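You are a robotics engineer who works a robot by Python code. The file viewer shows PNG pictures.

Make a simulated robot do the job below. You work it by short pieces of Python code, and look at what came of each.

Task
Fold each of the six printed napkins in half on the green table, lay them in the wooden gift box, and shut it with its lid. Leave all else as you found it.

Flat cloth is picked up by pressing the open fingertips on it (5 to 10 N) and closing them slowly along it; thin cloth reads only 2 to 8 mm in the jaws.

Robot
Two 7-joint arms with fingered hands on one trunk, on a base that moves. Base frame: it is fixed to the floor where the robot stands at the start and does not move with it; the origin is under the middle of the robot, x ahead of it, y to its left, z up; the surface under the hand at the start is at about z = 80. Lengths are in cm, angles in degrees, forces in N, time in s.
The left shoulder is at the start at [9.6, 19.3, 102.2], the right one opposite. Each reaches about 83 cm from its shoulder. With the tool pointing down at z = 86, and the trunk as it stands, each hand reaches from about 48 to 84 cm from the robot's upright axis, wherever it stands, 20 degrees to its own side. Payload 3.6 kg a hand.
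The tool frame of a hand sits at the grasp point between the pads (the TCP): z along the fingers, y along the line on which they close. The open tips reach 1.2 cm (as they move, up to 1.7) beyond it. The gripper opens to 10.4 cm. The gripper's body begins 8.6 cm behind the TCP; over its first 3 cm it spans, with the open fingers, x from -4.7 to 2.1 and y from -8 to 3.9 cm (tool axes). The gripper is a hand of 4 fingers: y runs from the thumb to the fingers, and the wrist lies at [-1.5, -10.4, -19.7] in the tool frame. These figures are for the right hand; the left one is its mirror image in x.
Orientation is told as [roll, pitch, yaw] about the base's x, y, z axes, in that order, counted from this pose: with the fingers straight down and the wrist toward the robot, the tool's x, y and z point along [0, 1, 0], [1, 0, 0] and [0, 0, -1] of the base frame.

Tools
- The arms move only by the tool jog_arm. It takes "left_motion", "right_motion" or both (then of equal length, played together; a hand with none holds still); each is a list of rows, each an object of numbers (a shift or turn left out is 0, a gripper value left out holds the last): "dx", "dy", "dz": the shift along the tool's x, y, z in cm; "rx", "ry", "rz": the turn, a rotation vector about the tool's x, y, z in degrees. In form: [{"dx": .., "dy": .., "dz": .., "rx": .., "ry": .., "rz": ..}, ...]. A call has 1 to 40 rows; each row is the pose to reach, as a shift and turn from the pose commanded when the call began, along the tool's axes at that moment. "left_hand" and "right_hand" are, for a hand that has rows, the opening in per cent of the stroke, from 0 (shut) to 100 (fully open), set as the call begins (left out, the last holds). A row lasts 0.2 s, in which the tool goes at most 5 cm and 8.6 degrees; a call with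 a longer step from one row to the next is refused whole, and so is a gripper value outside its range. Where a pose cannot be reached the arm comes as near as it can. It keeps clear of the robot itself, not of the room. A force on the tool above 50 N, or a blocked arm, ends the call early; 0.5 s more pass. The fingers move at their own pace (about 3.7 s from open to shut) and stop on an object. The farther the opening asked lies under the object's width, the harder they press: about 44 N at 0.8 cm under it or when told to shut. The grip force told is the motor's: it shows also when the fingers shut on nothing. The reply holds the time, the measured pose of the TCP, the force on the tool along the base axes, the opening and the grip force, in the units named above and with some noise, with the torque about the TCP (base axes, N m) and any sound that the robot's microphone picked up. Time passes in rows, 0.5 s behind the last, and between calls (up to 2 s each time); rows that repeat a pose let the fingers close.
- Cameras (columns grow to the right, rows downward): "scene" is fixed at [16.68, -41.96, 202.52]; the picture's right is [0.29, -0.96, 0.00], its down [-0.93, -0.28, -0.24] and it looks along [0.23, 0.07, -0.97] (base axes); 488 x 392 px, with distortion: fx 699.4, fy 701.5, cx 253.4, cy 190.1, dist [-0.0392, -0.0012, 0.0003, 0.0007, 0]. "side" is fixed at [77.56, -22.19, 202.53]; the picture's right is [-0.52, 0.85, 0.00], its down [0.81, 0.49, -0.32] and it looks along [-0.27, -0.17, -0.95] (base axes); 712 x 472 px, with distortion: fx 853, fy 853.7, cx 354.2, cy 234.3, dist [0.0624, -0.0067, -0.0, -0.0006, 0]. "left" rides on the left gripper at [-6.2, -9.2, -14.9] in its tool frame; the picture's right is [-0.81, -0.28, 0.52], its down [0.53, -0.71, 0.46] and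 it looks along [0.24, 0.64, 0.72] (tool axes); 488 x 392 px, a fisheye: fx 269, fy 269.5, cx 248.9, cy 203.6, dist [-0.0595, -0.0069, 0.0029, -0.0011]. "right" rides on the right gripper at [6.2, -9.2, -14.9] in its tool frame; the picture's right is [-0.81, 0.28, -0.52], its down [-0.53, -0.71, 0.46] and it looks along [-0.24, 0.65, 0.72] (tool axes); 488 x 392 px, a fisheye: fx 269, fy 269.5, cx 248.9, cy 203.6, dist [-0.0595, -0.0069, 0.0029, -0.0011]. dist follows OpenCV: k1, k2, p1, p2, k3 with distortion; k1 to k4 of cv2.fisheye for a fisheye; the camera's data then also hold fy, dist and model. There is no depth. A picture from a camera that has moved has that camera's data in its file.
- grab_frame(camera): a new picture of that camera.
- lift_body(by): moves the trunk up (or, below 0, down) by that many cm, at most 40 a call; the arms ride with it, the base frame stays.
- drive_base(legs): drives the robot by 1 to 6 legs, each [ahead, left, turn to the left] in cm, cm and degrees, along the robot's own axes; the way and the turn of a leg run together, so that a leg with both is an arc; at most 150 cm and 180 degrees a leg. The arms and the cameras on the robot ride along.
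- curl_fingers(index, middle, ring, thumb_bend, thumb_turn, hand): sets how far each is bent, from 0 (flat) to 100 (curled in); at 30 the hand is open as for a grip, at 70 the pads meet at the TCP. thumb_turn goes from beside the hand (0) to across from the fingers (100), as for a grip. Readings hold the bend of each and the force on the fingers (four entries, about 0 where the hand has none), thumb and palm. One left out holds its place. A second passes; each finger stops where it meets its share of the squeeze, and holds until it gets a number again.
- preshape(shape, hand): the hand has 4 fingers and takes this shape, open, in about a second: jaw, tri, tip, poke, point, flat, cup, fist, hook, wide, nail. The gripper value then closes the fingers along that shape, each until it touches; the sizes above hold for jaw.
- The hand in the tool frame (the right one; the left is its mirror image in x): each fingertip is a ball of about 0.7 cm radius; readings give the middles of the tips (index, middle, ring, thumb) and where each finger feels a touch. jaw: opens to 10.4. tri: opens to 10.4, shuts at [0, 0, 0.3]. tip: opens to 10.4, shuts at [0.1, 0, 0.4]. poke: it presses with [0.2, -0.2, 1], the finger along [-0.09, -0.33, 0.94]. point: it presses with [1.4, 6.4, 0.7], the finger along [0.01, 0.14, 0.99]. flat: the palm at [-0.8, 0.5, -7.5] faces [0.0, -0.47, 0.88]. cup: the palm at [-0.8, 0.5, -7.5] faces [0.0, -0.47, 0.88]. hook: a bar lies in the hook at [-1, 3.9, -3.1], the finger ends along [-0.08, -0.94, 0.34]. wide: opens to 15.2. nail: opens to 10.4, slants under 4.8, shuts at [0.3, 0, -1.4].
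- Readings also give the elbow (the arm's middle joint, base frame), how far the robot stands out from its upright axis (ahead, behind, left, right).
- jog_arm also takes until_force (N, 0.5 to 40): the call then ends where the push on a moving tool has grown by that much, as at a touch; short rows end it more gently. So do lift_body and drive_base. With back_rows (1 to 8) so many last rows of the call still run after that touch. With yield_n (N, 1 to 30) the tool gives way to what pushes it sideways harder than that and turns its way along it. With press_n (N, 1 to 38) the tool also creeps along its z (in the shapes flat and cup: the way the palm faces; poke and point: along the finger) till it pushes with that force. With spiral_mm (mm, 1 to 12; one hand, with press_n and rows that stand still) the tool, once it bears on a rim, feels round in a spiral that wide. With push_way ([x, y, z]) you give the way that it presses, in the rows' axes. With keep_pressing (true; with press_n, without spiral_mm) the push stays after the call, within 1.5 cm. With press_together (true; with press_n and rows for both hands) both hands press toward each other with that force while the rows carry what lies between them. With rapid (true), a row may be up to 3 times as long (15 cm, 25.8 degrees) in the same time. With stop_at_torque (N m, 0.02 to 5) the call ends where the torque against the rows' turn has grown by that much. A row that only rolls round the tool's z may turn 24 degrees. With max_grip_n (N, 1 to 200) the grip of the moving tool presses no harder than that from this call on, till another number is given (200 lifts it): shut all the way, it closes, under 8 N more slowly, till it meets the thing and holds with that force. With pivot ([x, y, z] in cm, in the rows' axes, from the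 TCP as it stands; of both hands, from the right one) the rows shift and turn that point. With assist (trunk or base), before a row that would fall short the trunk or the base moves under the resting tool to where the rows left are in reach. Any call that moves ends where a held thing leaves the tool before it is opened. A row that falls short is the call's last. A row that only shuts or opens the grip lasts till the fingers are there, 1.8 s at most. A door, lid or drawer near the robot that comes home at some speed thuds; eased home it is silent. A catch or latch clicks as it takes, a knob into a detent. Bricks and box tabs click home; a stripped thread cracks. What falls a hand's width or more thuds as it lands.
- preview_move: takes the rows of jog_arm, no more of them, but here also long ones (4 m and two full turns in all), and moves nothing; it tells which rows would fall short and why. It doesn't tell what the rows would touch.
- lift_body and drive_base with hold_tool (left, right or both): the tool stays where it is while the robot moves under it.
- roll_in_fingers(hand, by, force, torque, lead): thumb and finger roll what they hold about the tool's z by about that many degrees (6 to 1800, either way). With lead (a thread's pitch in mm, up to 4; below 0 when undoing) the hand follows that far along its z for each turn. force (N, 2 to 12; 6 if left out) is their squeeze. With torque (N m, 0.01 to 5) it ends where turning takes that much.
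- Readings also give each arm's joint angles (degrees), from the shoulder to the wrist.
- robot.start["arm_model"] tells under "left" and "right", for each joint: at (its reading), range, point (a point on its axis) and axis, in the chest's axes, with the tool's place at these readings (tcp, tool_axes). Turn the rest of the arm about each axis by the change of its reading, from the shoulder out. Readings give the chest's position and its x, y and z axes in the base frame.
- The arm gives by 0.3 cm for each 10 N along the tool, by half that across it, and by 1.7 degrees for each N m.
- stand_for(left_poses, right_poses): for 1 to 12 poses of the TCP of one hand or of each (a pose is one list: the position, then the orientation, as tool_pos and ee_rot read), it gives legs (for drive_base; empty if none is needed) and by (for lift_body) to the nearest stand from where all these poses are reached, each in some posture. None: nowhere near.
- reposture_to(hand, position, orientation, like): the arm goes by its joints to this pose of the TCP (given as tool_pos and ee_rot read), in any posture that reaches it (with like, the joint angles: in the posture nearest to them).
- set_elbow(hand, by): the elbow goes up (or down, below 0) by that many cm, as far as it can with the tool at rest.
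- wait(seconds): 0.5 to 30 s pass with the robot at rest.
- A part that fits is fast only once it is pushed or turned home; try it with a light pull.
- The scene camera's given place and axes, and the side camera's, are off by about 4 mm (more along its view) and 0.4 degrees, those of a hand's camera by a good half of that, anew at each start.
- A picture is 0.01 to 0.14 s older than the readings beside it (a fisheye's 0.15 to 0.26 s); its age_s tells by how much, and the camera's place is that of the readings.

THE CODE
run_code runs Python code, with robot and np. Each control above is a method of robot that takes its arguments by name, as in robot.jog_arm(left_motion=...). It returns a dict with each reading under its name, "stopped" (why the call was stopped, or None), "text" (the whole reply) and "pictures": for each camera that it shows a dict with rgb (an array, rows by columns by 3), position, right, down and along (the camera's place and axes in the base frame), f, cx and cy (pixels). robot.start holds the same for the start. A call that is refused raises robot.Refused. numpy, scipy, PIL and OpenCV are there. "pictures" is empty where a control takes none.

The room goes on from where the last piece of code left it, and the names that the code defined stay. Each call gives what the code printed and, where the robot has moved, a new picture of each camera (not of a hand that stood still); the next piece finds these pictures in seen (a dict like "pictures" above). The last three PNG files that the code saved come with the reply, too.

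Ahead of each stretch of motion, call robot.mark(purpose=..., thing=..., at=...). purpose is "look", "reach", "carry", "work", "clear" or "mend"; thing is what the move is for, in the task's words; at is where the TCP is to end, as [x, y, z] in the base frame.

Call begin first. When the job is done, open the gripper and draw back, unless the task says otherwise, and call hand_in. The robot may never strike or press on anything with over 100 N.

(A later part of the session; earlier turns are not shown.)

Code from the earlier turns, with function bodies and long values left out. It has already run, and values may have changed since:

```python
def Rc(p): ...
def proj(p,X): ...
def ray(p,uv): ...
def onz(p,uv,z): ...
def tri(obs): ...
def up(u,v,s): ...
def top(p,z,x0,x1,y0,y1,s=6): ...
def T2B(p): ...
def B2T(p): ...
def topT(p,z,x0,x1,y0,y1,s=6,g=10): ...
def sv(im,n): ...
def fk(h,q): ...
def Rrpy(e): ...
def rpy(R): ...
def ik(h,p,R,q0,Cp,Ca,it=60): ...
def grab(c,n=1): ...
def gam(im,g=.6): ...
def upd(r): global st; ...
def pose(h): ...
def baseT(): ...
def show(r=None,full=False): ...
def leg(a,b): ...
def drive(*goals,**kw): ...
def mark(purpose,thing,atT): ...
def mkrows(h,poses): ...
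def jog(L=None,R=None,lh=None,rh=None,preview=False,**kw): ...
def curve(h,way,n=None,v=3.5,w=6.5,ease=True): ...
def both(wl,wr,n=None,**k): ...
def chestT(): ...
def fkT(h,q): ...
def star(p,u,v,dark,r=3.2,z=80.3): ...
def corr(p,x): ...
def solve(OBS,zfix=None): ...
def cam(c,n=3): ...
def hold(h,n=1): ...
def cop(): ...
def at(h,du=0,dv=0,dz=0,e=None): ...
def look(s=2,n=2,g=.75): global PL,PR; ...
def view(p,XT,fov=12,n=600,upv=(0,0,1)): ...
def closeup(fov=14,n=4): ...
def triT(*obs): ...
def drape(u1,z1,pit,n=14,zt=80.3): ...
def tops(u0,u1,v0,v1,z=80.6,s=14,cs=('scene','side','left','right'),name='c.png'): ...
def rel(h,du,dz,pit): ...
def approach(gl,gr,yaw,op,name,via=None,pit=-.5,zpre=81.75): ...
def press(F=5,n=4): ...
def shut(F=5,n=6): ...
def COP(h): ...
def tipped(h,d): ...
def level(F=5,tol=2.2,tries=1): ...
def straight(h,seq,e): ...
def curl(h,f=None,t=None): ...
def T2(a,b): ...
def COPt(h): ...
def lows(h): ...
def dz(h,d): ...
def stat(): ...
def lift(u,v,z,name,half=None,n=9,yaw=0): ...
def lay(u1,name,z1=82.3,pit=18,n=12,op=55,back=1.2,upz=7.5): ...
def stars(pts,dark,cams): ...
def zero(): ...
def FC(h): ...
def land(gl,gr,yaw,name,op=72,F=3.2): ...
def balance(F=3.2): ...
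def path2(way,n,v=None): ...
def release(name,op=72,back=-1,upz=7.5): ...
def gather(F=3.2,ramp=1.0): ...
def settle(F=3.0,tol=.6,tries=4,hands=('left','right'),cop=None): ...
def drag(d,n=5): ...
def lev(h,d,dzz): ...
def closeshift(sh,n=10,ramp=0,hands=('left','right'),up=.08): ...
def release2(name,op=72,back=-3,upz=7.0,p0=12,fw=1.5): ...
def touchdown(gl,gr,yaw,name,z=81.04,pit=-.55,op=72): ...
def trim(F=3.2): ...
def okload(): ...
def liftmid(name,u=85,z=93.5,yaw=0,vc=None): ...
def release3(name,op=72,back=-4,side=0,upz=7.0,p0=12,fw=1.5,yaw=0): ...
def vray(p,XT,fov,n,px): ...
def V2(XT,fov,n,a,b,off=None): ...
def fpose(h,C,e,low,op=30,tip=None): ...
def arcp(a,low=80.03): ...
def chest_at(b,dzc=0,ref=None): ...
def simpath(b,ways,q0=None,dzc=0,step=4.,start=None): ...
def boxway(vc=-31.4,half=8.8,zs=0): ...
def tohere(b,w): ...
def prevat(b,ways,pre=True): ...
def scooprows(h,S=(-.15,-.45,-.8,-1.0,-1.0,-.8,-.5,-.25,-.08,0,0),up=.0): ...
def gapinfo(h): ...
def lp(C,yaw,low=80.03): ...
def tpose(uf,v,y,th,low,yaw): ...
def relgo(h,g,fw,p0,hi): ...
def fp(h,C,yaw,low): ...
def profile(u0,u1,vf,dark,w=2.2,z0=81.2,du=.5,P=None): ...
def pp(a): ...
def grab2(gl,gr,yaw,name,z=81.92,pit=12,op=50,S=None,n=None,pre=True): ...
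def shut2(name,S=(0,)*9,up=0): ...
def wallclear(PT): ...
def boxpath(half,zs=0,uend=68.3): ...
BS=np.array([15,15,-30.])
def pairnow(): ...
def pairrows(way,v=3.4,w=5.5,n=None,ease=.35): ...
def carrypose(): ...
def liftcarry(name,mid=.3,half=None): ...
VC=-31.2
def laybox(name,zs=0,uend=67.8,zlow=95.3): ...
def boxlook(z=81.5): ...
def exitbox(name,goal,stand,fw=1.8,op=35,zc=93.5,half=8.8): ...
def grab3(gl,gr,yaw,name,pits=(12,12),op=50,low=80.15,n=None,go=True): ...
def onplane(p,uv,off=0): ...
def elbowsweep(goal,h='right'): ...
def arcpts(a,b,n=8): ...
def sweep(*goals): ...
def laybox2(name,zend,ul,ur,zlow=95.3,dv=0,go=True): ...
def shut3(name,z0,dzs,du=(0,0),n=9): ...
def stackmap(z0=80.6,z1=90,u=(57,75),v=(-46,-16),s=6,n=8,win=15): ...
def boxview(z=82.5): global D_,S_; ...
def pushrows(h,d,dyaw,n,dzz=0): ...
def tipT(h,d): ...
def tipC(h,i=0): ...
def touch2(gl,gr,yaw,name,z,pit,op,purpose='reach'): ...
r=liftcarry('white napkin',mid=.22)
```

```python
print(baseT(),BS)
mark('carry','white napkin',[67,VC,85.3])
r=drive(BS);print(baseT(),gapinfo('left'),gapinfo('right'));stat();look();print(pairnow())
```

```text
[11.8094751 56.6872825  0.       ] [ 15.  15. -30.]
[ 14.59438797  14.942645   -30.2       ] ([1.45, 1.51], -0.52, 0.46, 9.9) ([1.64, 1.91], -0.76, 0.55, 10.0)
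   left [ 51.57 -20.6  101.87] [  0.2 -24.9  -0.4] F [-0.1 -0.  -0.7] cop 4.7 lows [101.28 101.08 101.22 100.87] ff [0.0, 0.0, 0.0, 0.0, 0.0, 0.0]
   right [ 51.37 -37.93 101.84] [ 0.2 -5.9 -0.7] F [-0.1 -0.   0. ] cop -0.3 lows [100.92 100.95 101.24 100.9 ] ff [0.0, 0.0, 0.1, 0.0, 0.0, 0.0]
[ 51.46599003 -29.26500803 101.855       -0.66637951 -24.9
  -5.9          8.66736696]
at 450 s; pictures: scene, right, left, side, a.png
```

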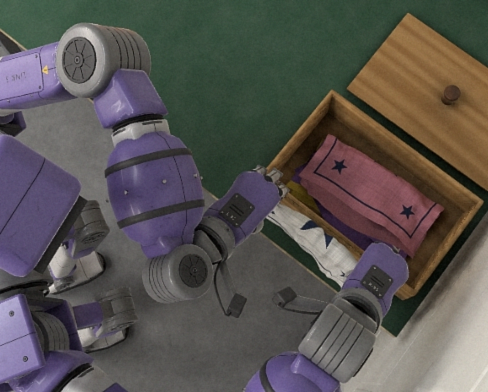

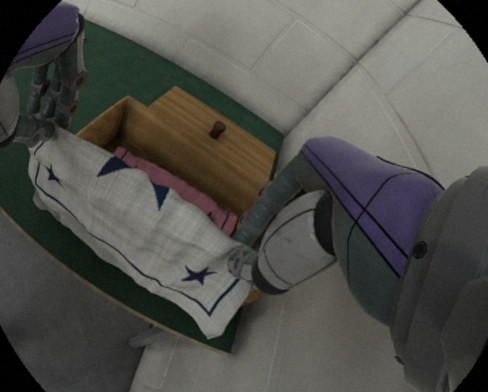

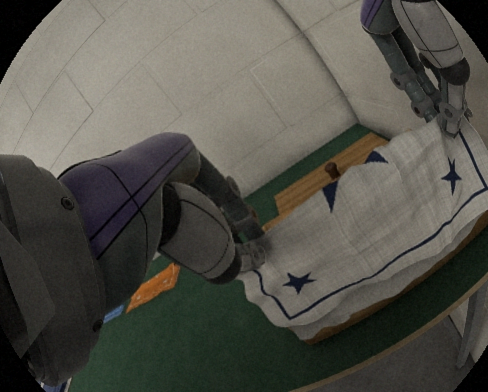

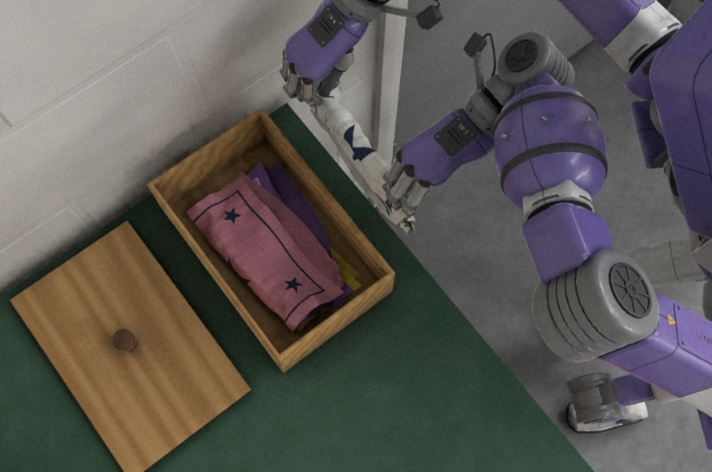

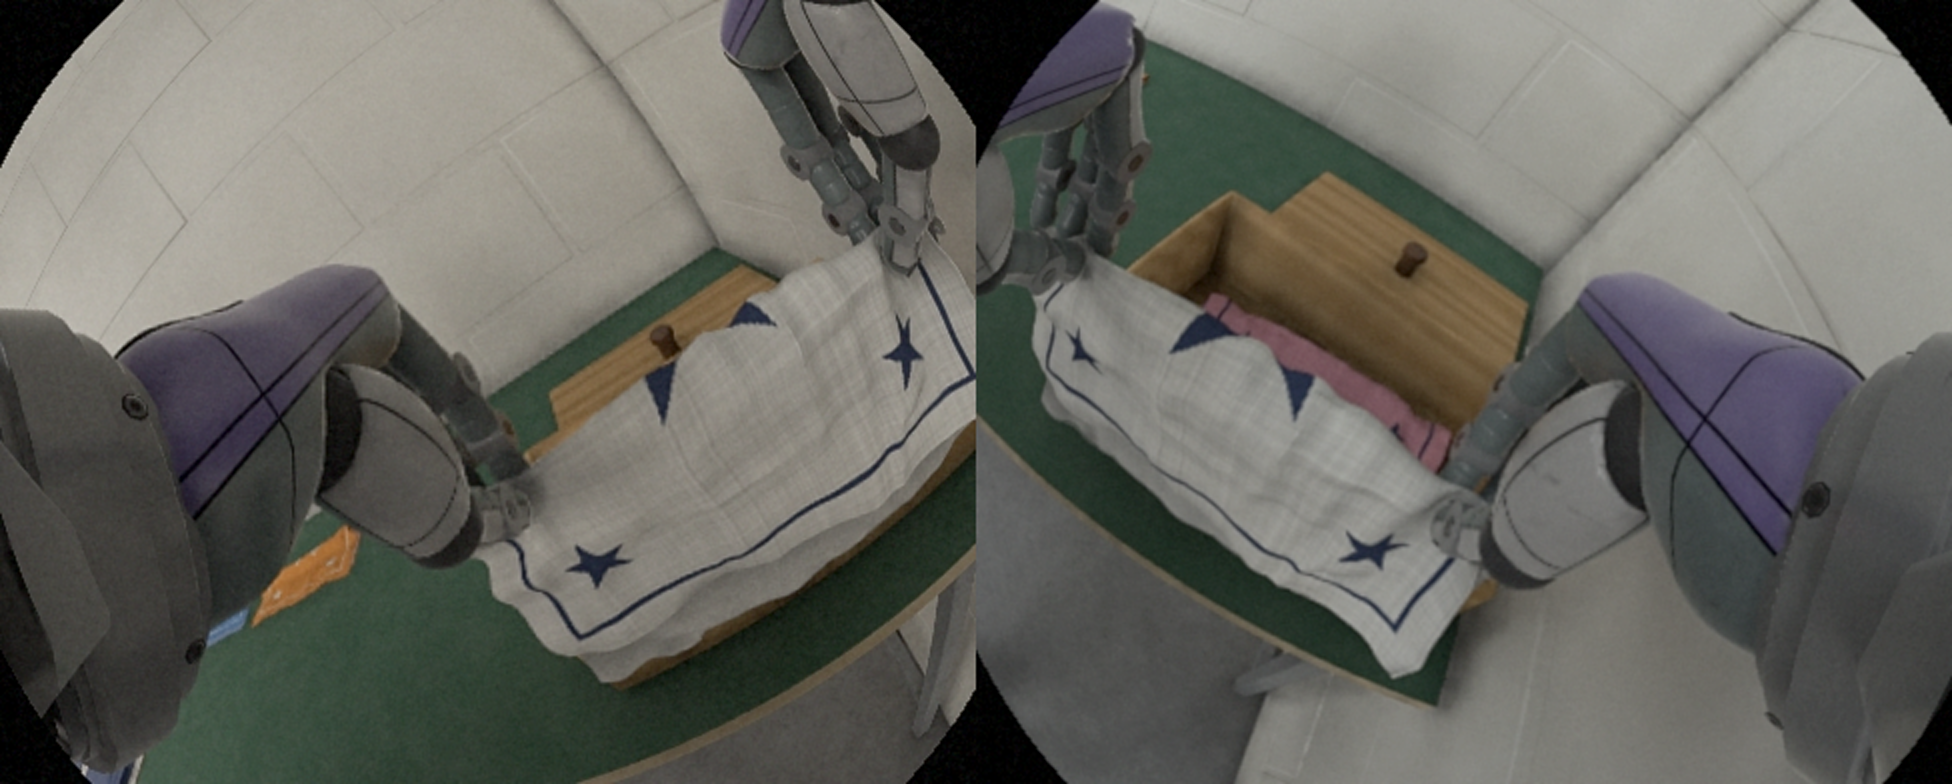

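```python
print(T2((581,637),(1040,368)),T2((972,378),(1394,631)),T2((597,565),(1081,350)),T2((903,354),(1371,551)))
stackmap()
```

```text
(array([ 50.2, -19.5,  95.1]), [array([-1.3, -0.3]), array([0.4, 1.2])]) (array([ 48.7, -39. ,  96. ]), [array([ 0.6, -0. ]), array([-0.3, -0.7])]) (array([ 51.1, -21.8,  97.5]), [array([-0.5, -0.1]), array([0.2, 0.5])]) (array([ 50.5, -36.4,  98. ]), [array([0.4, 0. ]), array([-0.2, -0.5])])
     -18  -20  -22  -24  -26  -28  -30  -32  -34  -36  -38  -40  -42  -44
 73   .  82.2 82.0 81.8 82.0 82.0 82.0 81.8 81.8 81.6 81.0   .    .    . 
 71   .    .    .  82.0 82.8 83.0 82.8 82.8 82.4 82.4 82.8   .  84.0 84.0
 69   .  84.0 84.0 83.4 85.0   .    .    .    .    .    .    .  83.8 84.0
 67   .  83.8   .  83.2 83.2   .  82.2 82.6 82.8 82.6   .    .  82.8 82.6
 65   .    .    .  81.4 81.2 81.2 81.6 82.2 82.8 82.8 82.4   .    .  82.0
 63   .  81.6 81.4 81.2 81.0 80.8 80.8 81.4 82.4   .    .    .    .    . 
 61   .  80.8 81.4   .  81.2 81.0 80.8 81.0 81.2   .    .    .    .    . 
 59   .    .    .    .    .    .    .    .    .    .    .    .    .    .
at 451 s; pictures: none, as the robot has not moved
```

```python
r=laybox2('white napkin',84.9,68.4,68.0,zlow=94.2);stat()
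boxlook(83)
```

```text
wall 2.7
None 14 ([1.45, 1.51], -0.52, 0.46, 10.0) ([1.64, 1.91], -0.76, 0.55, 10.2)
   left [ 68.34 -22.6   84.93] [-0.2  2.   0. ] F [-0.5  0.7 -0.2] cop 4.5 lows [83.94 83.88 84.09 84.16] ff [0.0, 0.0, 0.0, 0.0, 0.0, 0.0]
   right [ 67.96 -39.83  84.92] [-0.1  2.   0.2] F [ 0.1  0.5 -0.3] cop -0.3 lows [83.88 83.94 84.28 84.09] ff [0.0, 0.1, 0.1, 0.0, 0.0, 0.0]
at 455 s; pictures: scene, right, left, side, a.png, c.png
```

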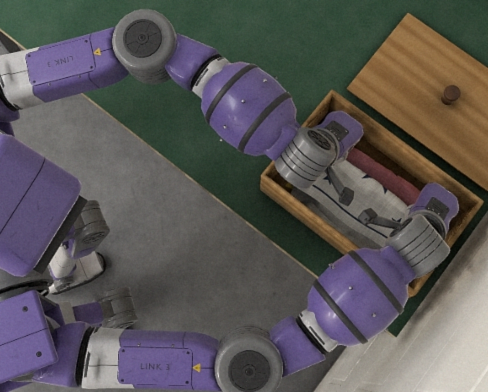

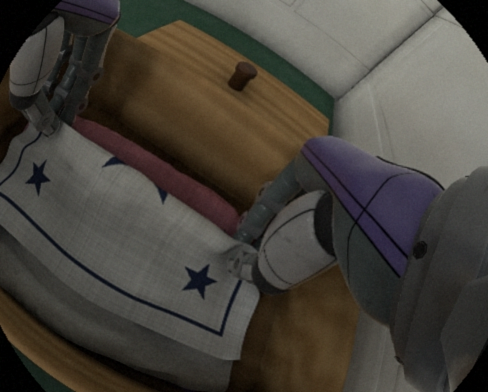

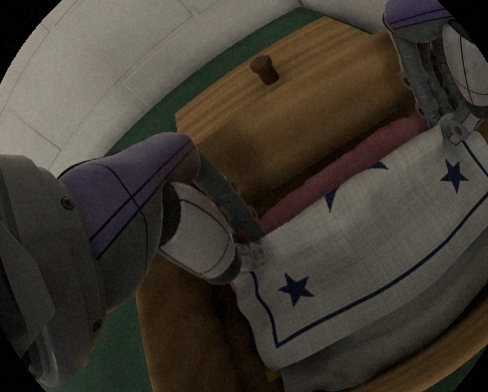

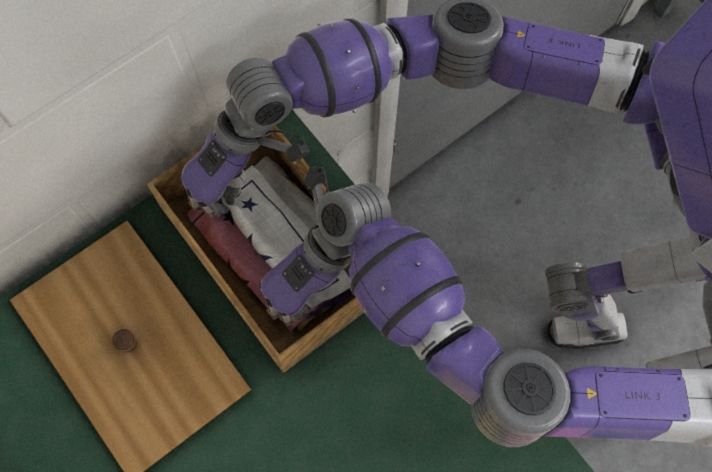

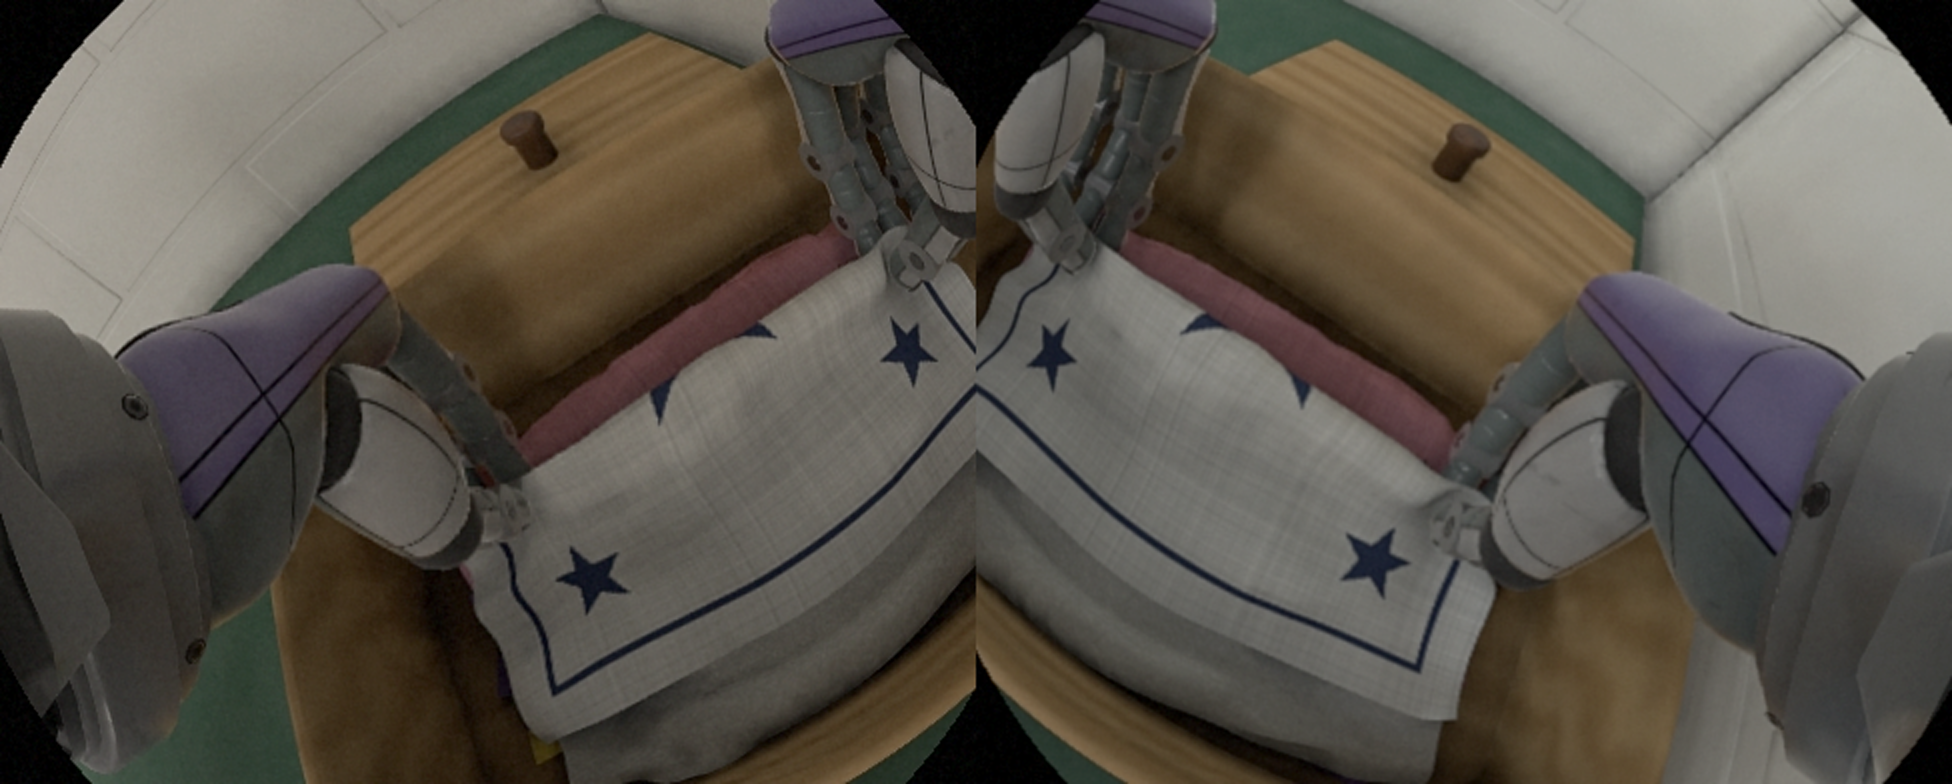

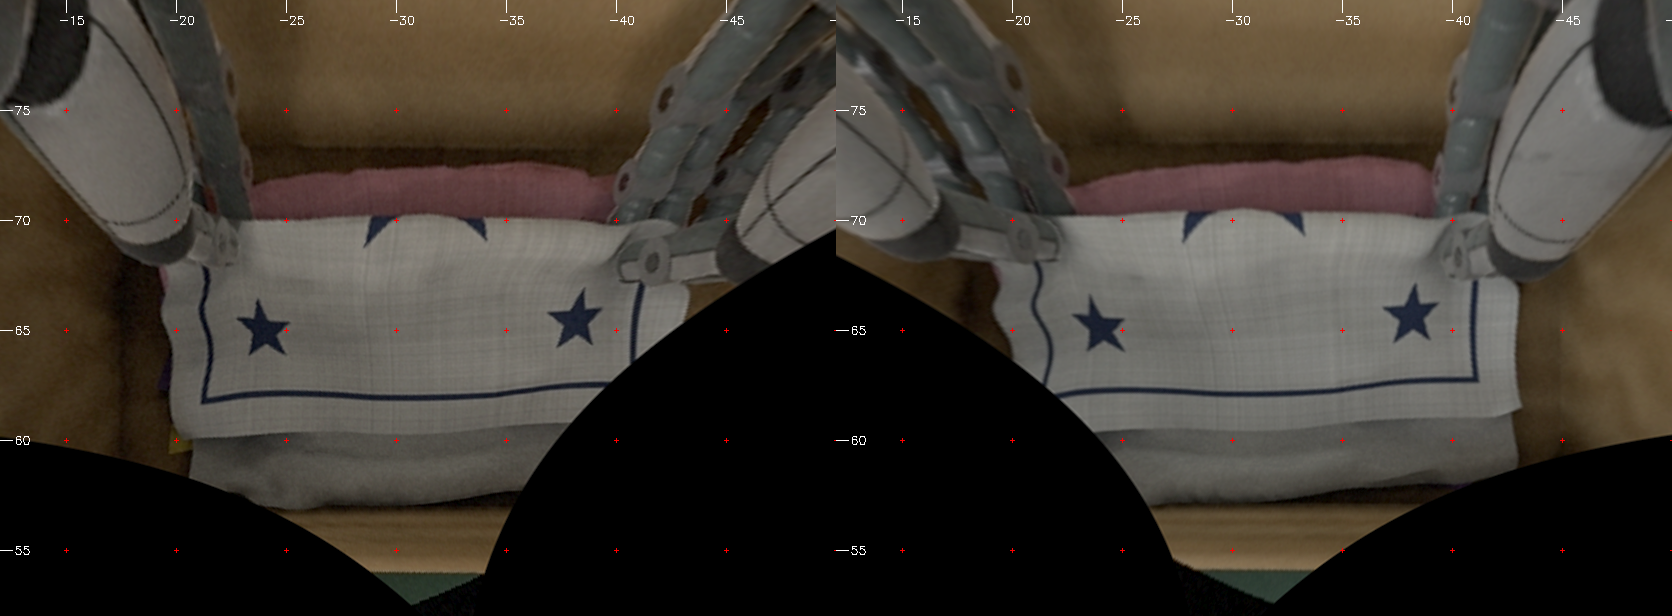

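```python
L,R=pairrows([[66,VC,88.2,0,-2,0],[62.5,VC,91,0,-6,-1],[59.3,VC,91.6,0,-9,-2],[59.3,VC,90.3,0,-9,-2],[61.3,VC,88.9,0,-6,-1],[63.8,VC,86.9,0,-2,0],[65.9,VC,84.5,0,2,2]],v=1.9,ease=.4)
print(len(L),[p.round(1).tolist() for p,Q in L])
t=jog(L,R,preview=True)['text'];print(t[:200])
o=simpath(baseT(),{'right':[np.r_[p,rpy(Q)] for p,Q in R]});wc=wallclear(o['right']['PT']);print('wall',wc)
if t.startswith('every') and wc>1.5:
    mark('mend','white napkin',[65.9,VC,84.5])
    r=jog(L,R);print(r['stopped'],gapinfo('left'),gapinfo('right'));stat();boxlook(83)
```

```text
15 [[67.9, -22.6, 85.7], [67.3, -22.6, 86.6], [66.6, -22.6, 87.5], [65.7, -22.6, 88.5], [64.5, -22.6, 89.7], [63.0, -22.6, 90.8], [60.8, -22.6, 91.4], [59.3, -22.6, 91.5], [59.7, -22.6, 89.7], [61.5, -22.6, 88.7], [62.9, -22.6, 87.7], [63.9, -22.6, 86.8], [64.7, -22.6, 86.0], [65.4, -22.6, 85.2], [65.9, -22.6, 84.5]]
every row is in reach
left fingertips at the last pose, as now bent (base frame): [[54.0, -45.5, 84.1], [54.4, -43.9, 84.1], [54.8, -42.2, 84.4], [53.0, -44.5, 84.4]]
right fingertips at the last pose
wall 3.4
None ([1.45, 1.51], -0.52, 0.46, 10.6) ([1.64, 1.91], -0.76, 0.55, 10.3)
   left [ 65.93 -22.56  84.5 ] [0.1 1.8 0. ] F [ 0.3  0.1 -0.3] cop -0.6 lows [83.51 83.46 83.67 83.73] ff [0.0, 0.0, 0.0, 0.1, 0.1, 0.0]
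   right [ 65.9  -39.81  84.49] [ 0.3  2.  -0.2] F [ 0.3  0.1 -0.2] cop -2.0 lows [83.45 83.5  83.83 83.66] ff [0.0, 0.1, 0.1, 0.1, 0.1, 0.0]
at 458 s; pictures: scene, right, left, side, a.png, c.png
```

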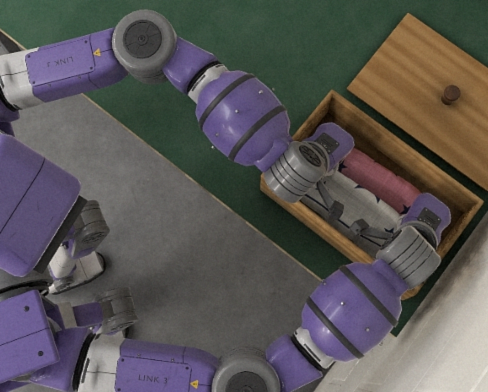

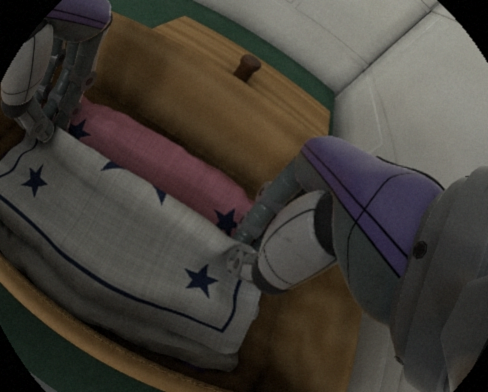

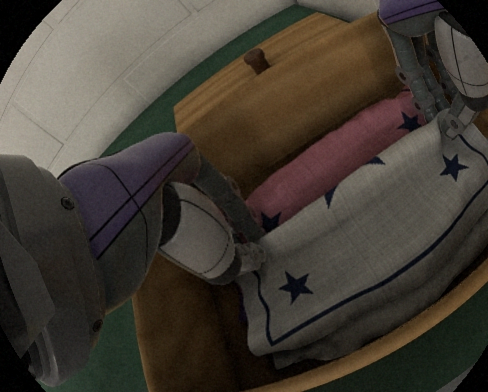

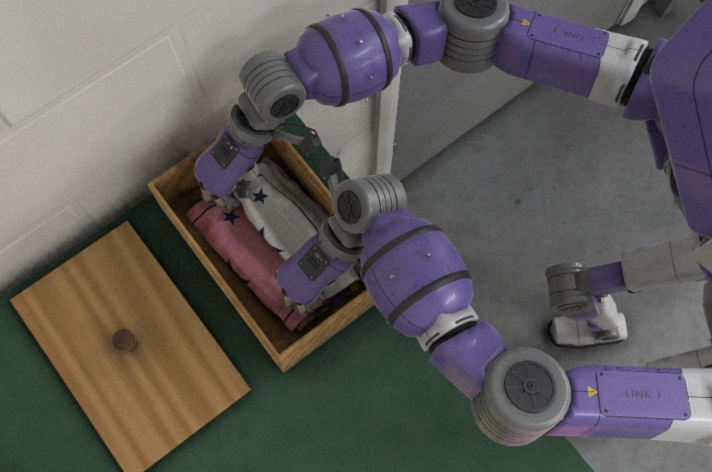

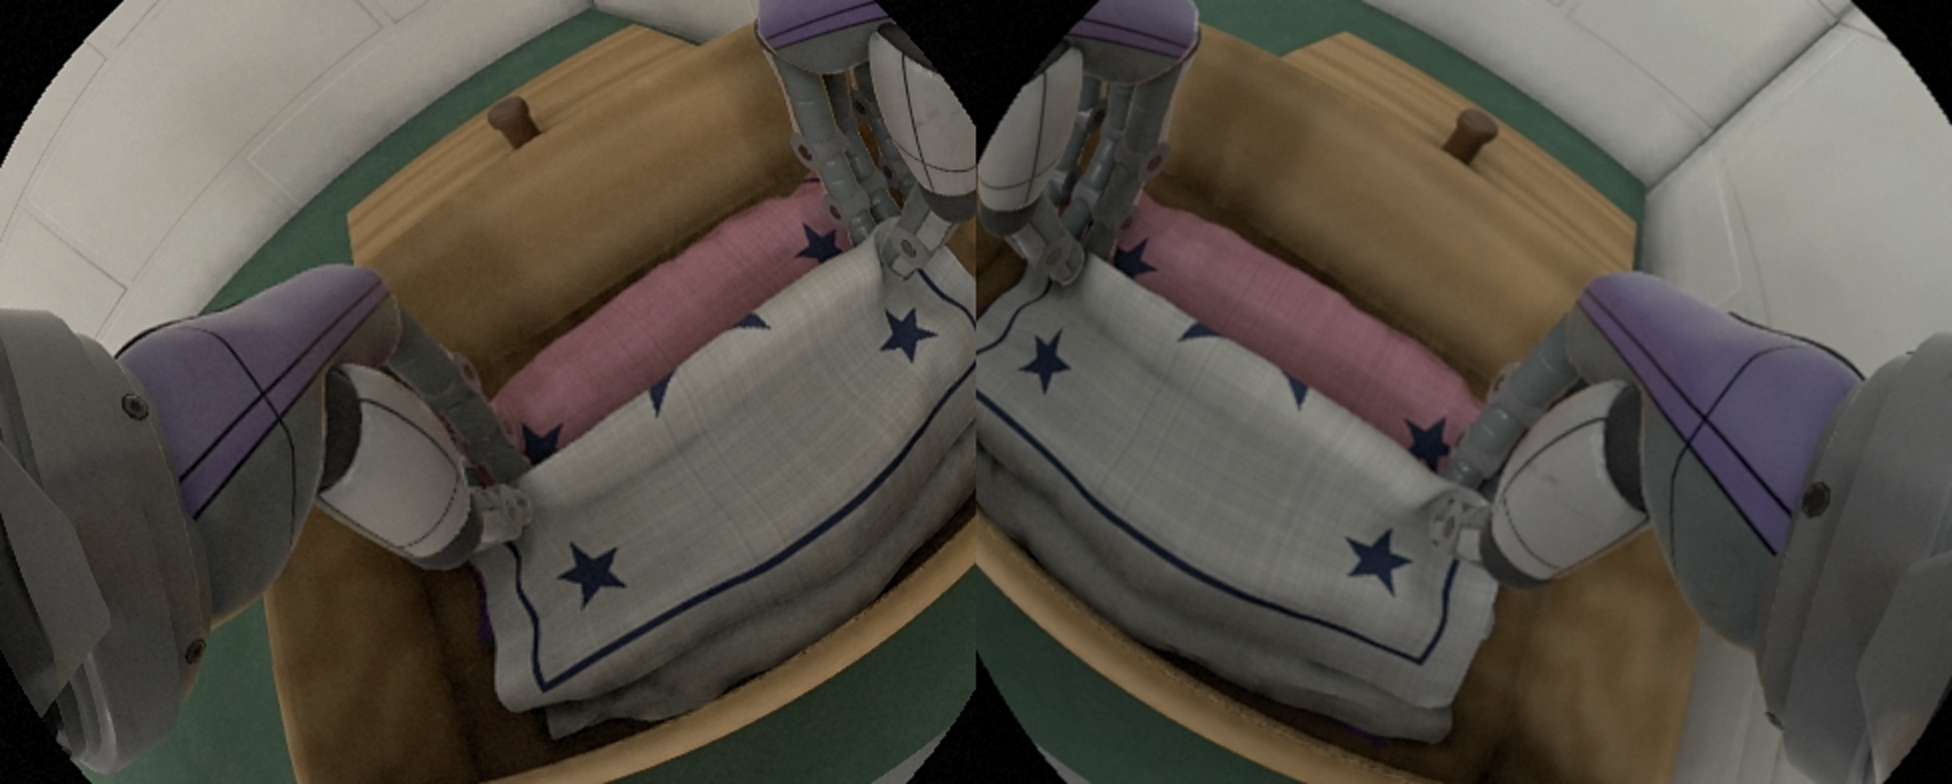

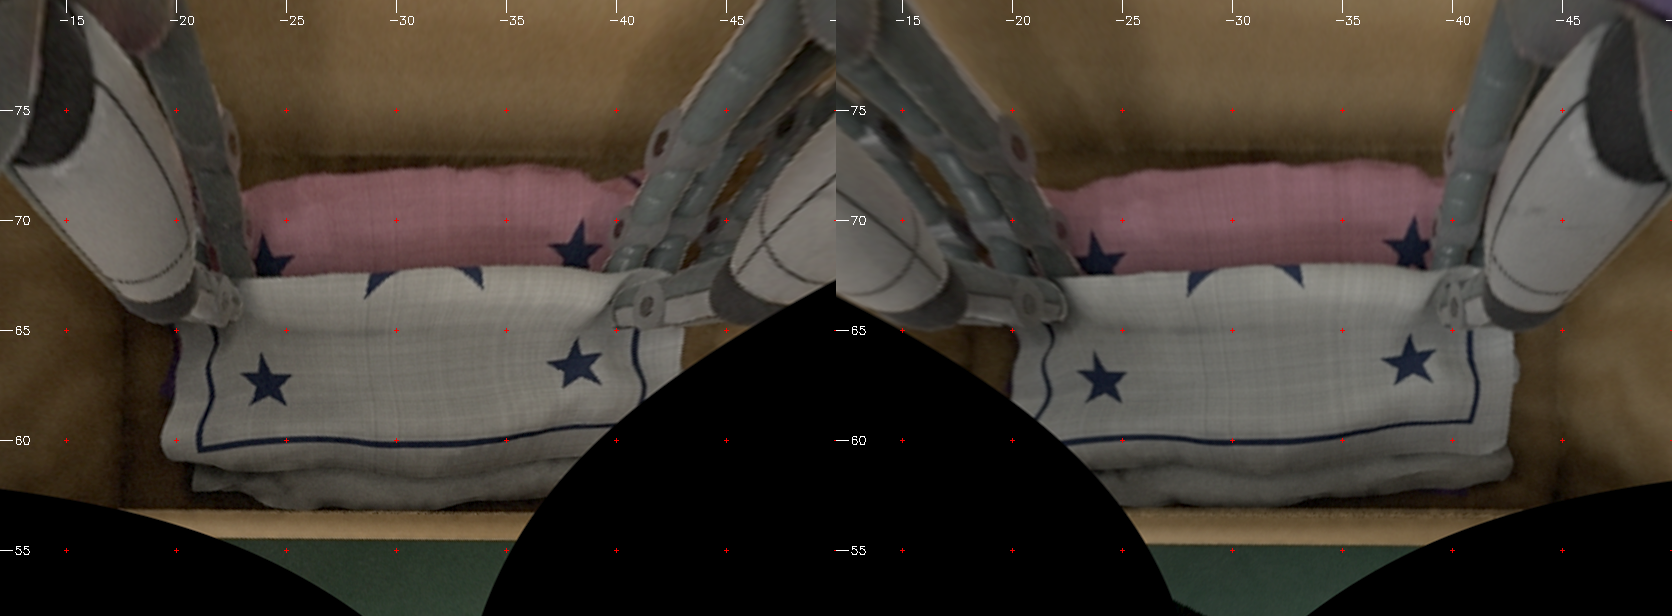

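```python
r=exitbox('white napkin',goal=[97.5,31.3,93.5,0,2],stand=[28,28,0],fw=1.1,op=34);stat()
boxview(83);print(sweep([28,28,0]))
```

```text
wall 3.6
None 16
   left [80.82 -9.52 93.41] [  0.    2.2 -30.2] F [-0.6  0.1 -0.2] cop 4.8 lows [92.24 92.18 92.53 92.53] ff [0.1, 0.1, 0.1, 0.1, 0.0, 0.1]
   right [ 71.89 -24.82  93.42] [ -0.3   1.8 -30.1] F [-0.2  0.2 -0.1] cop 1.6 lows [92.25 92.23 92.6  92.53] ff [0.1, 0.0, 0.0, 0.0, 0.1, 0.0]
13.9
at 462 s; pictures: scene, right, left, side, a.png, c.png
```

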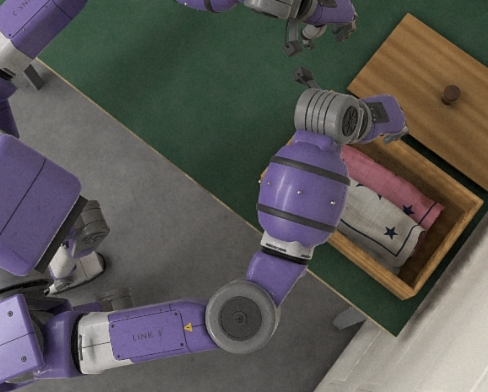

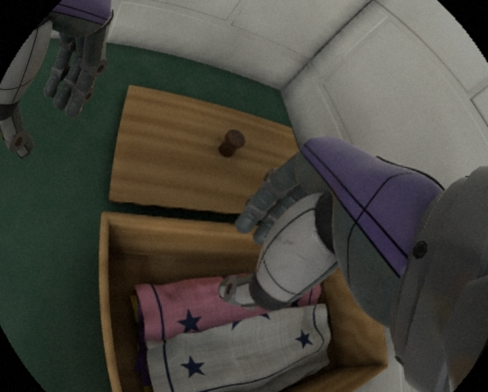

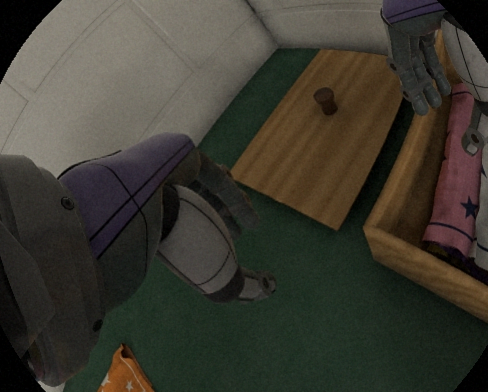

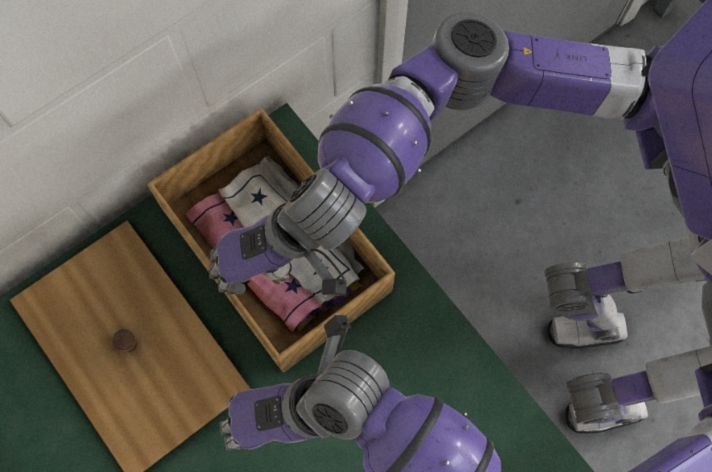

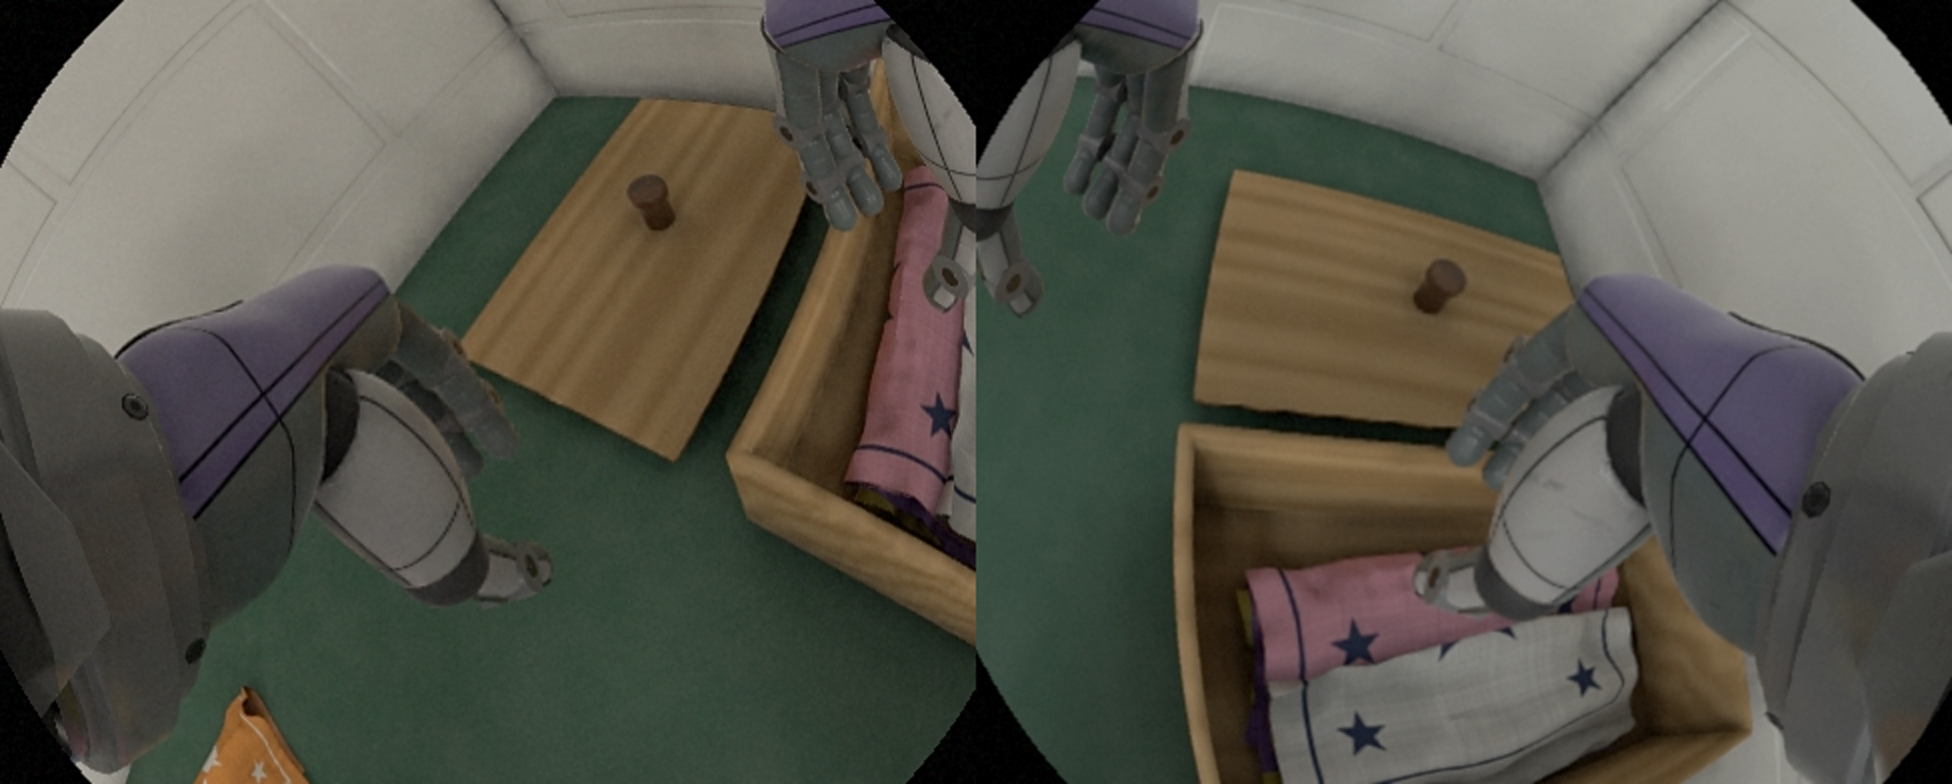

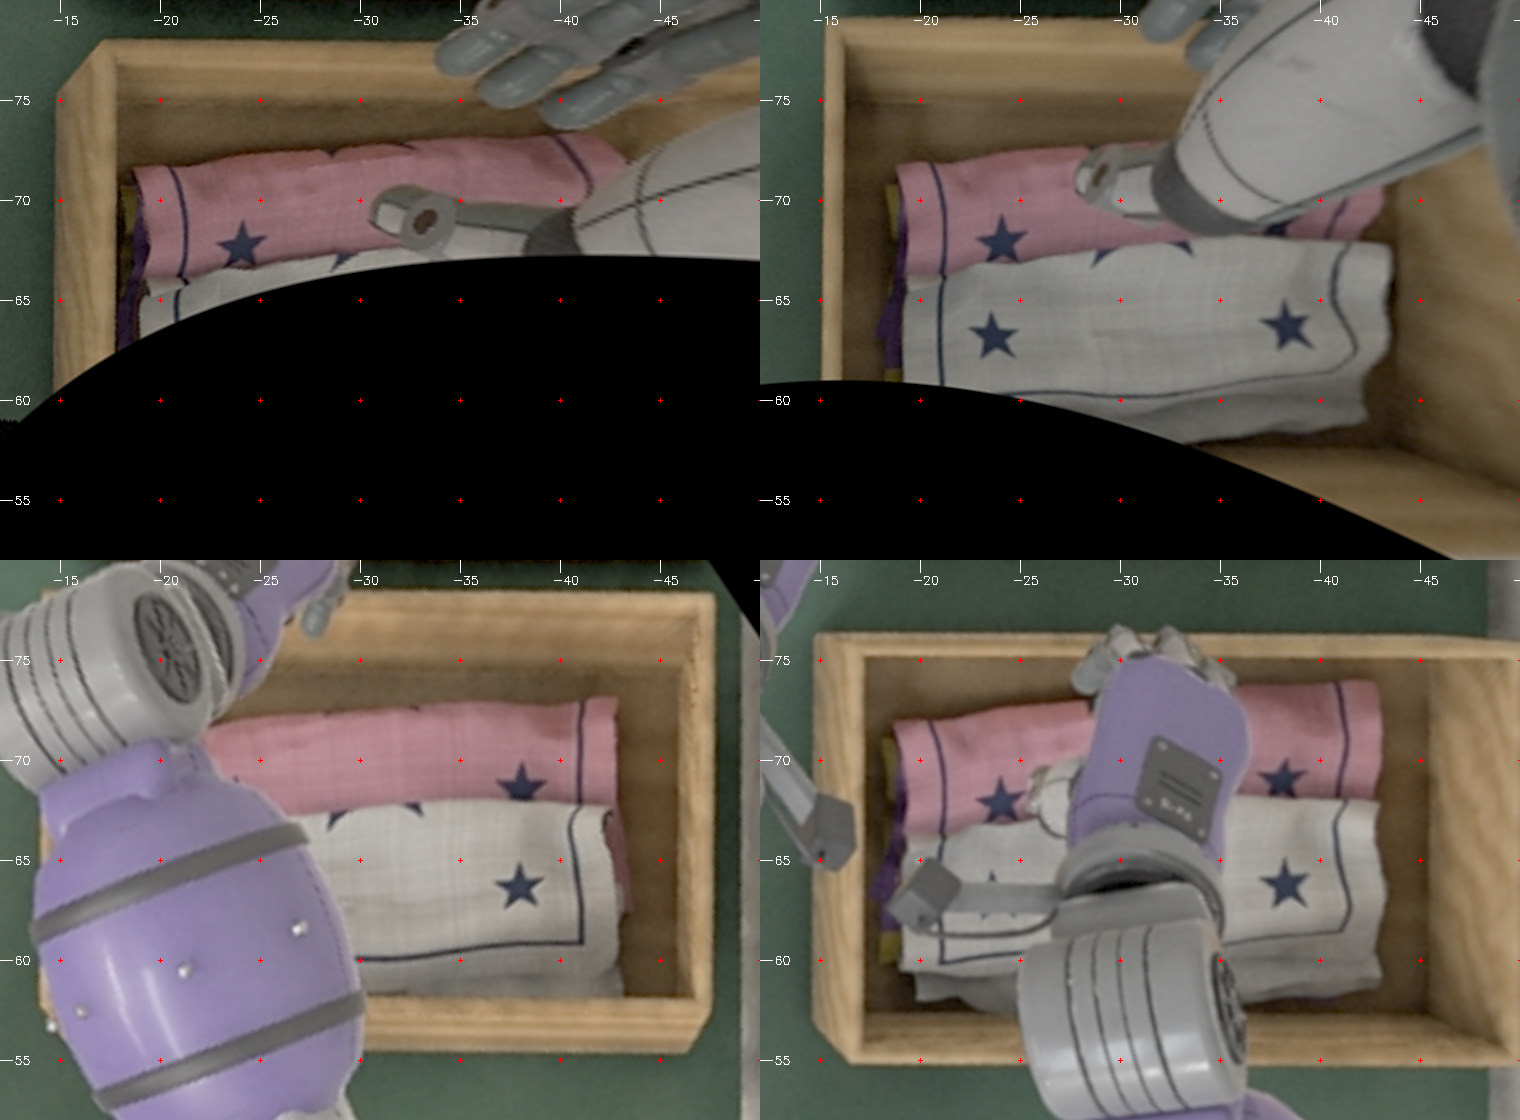

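```python
LIDL,LIDR=PL,PR
print('knob top',T2((648,189),(1447,275)),'corners',T2((675,461),(1195,401)),T2((455,350),(1235,170)))
mark('reach','orange napkin',[98.5,31.3,81.2])
r=drive([28,28,0]);print(baseT());stat();look()
im=np.hstack([topT(p,80.6,84,108,14,49,22,5) for p in(PL,PR)]);sv(gam(im,.8),'c.png') if False else None
```

```text
knob top (array([ 89.8, -31. ,  85.8]), [array([-0.7, -1. ]), array([-0.7,  1. ])]) corners (array([ 81.1, -16.1,  81.4]), [array([-0.6, -0.9]), array([-0.5,  0.9])]) (array([100. , -16.1,  82.1]), [array([-0.4, -0.5]), array([-0.3,  0.5])])
[28.18564661 27.47576069 -0.3       ]
   left [97.56 39.8  93.4 ] [0.  2.2 0. ] F [-0.1  0.5  0. ] cop 0.6 lows [92.23 92.17 92.52 92.52] ff [0.0, 0.0, 0.0, 0.1, 0.0, 0.0]
   right [97.49 22.16 93.45] [-0.3  1.8  0.2] F [ 0.   0.2 -0.1] cop -0.0 lows [92.28 92.26 92.63 92.56] ff [0.1, 0.0, 0.0, 0.1, 0.0, 0.0]
at 464 s; pictures: scene, right, left, side, a.png
```

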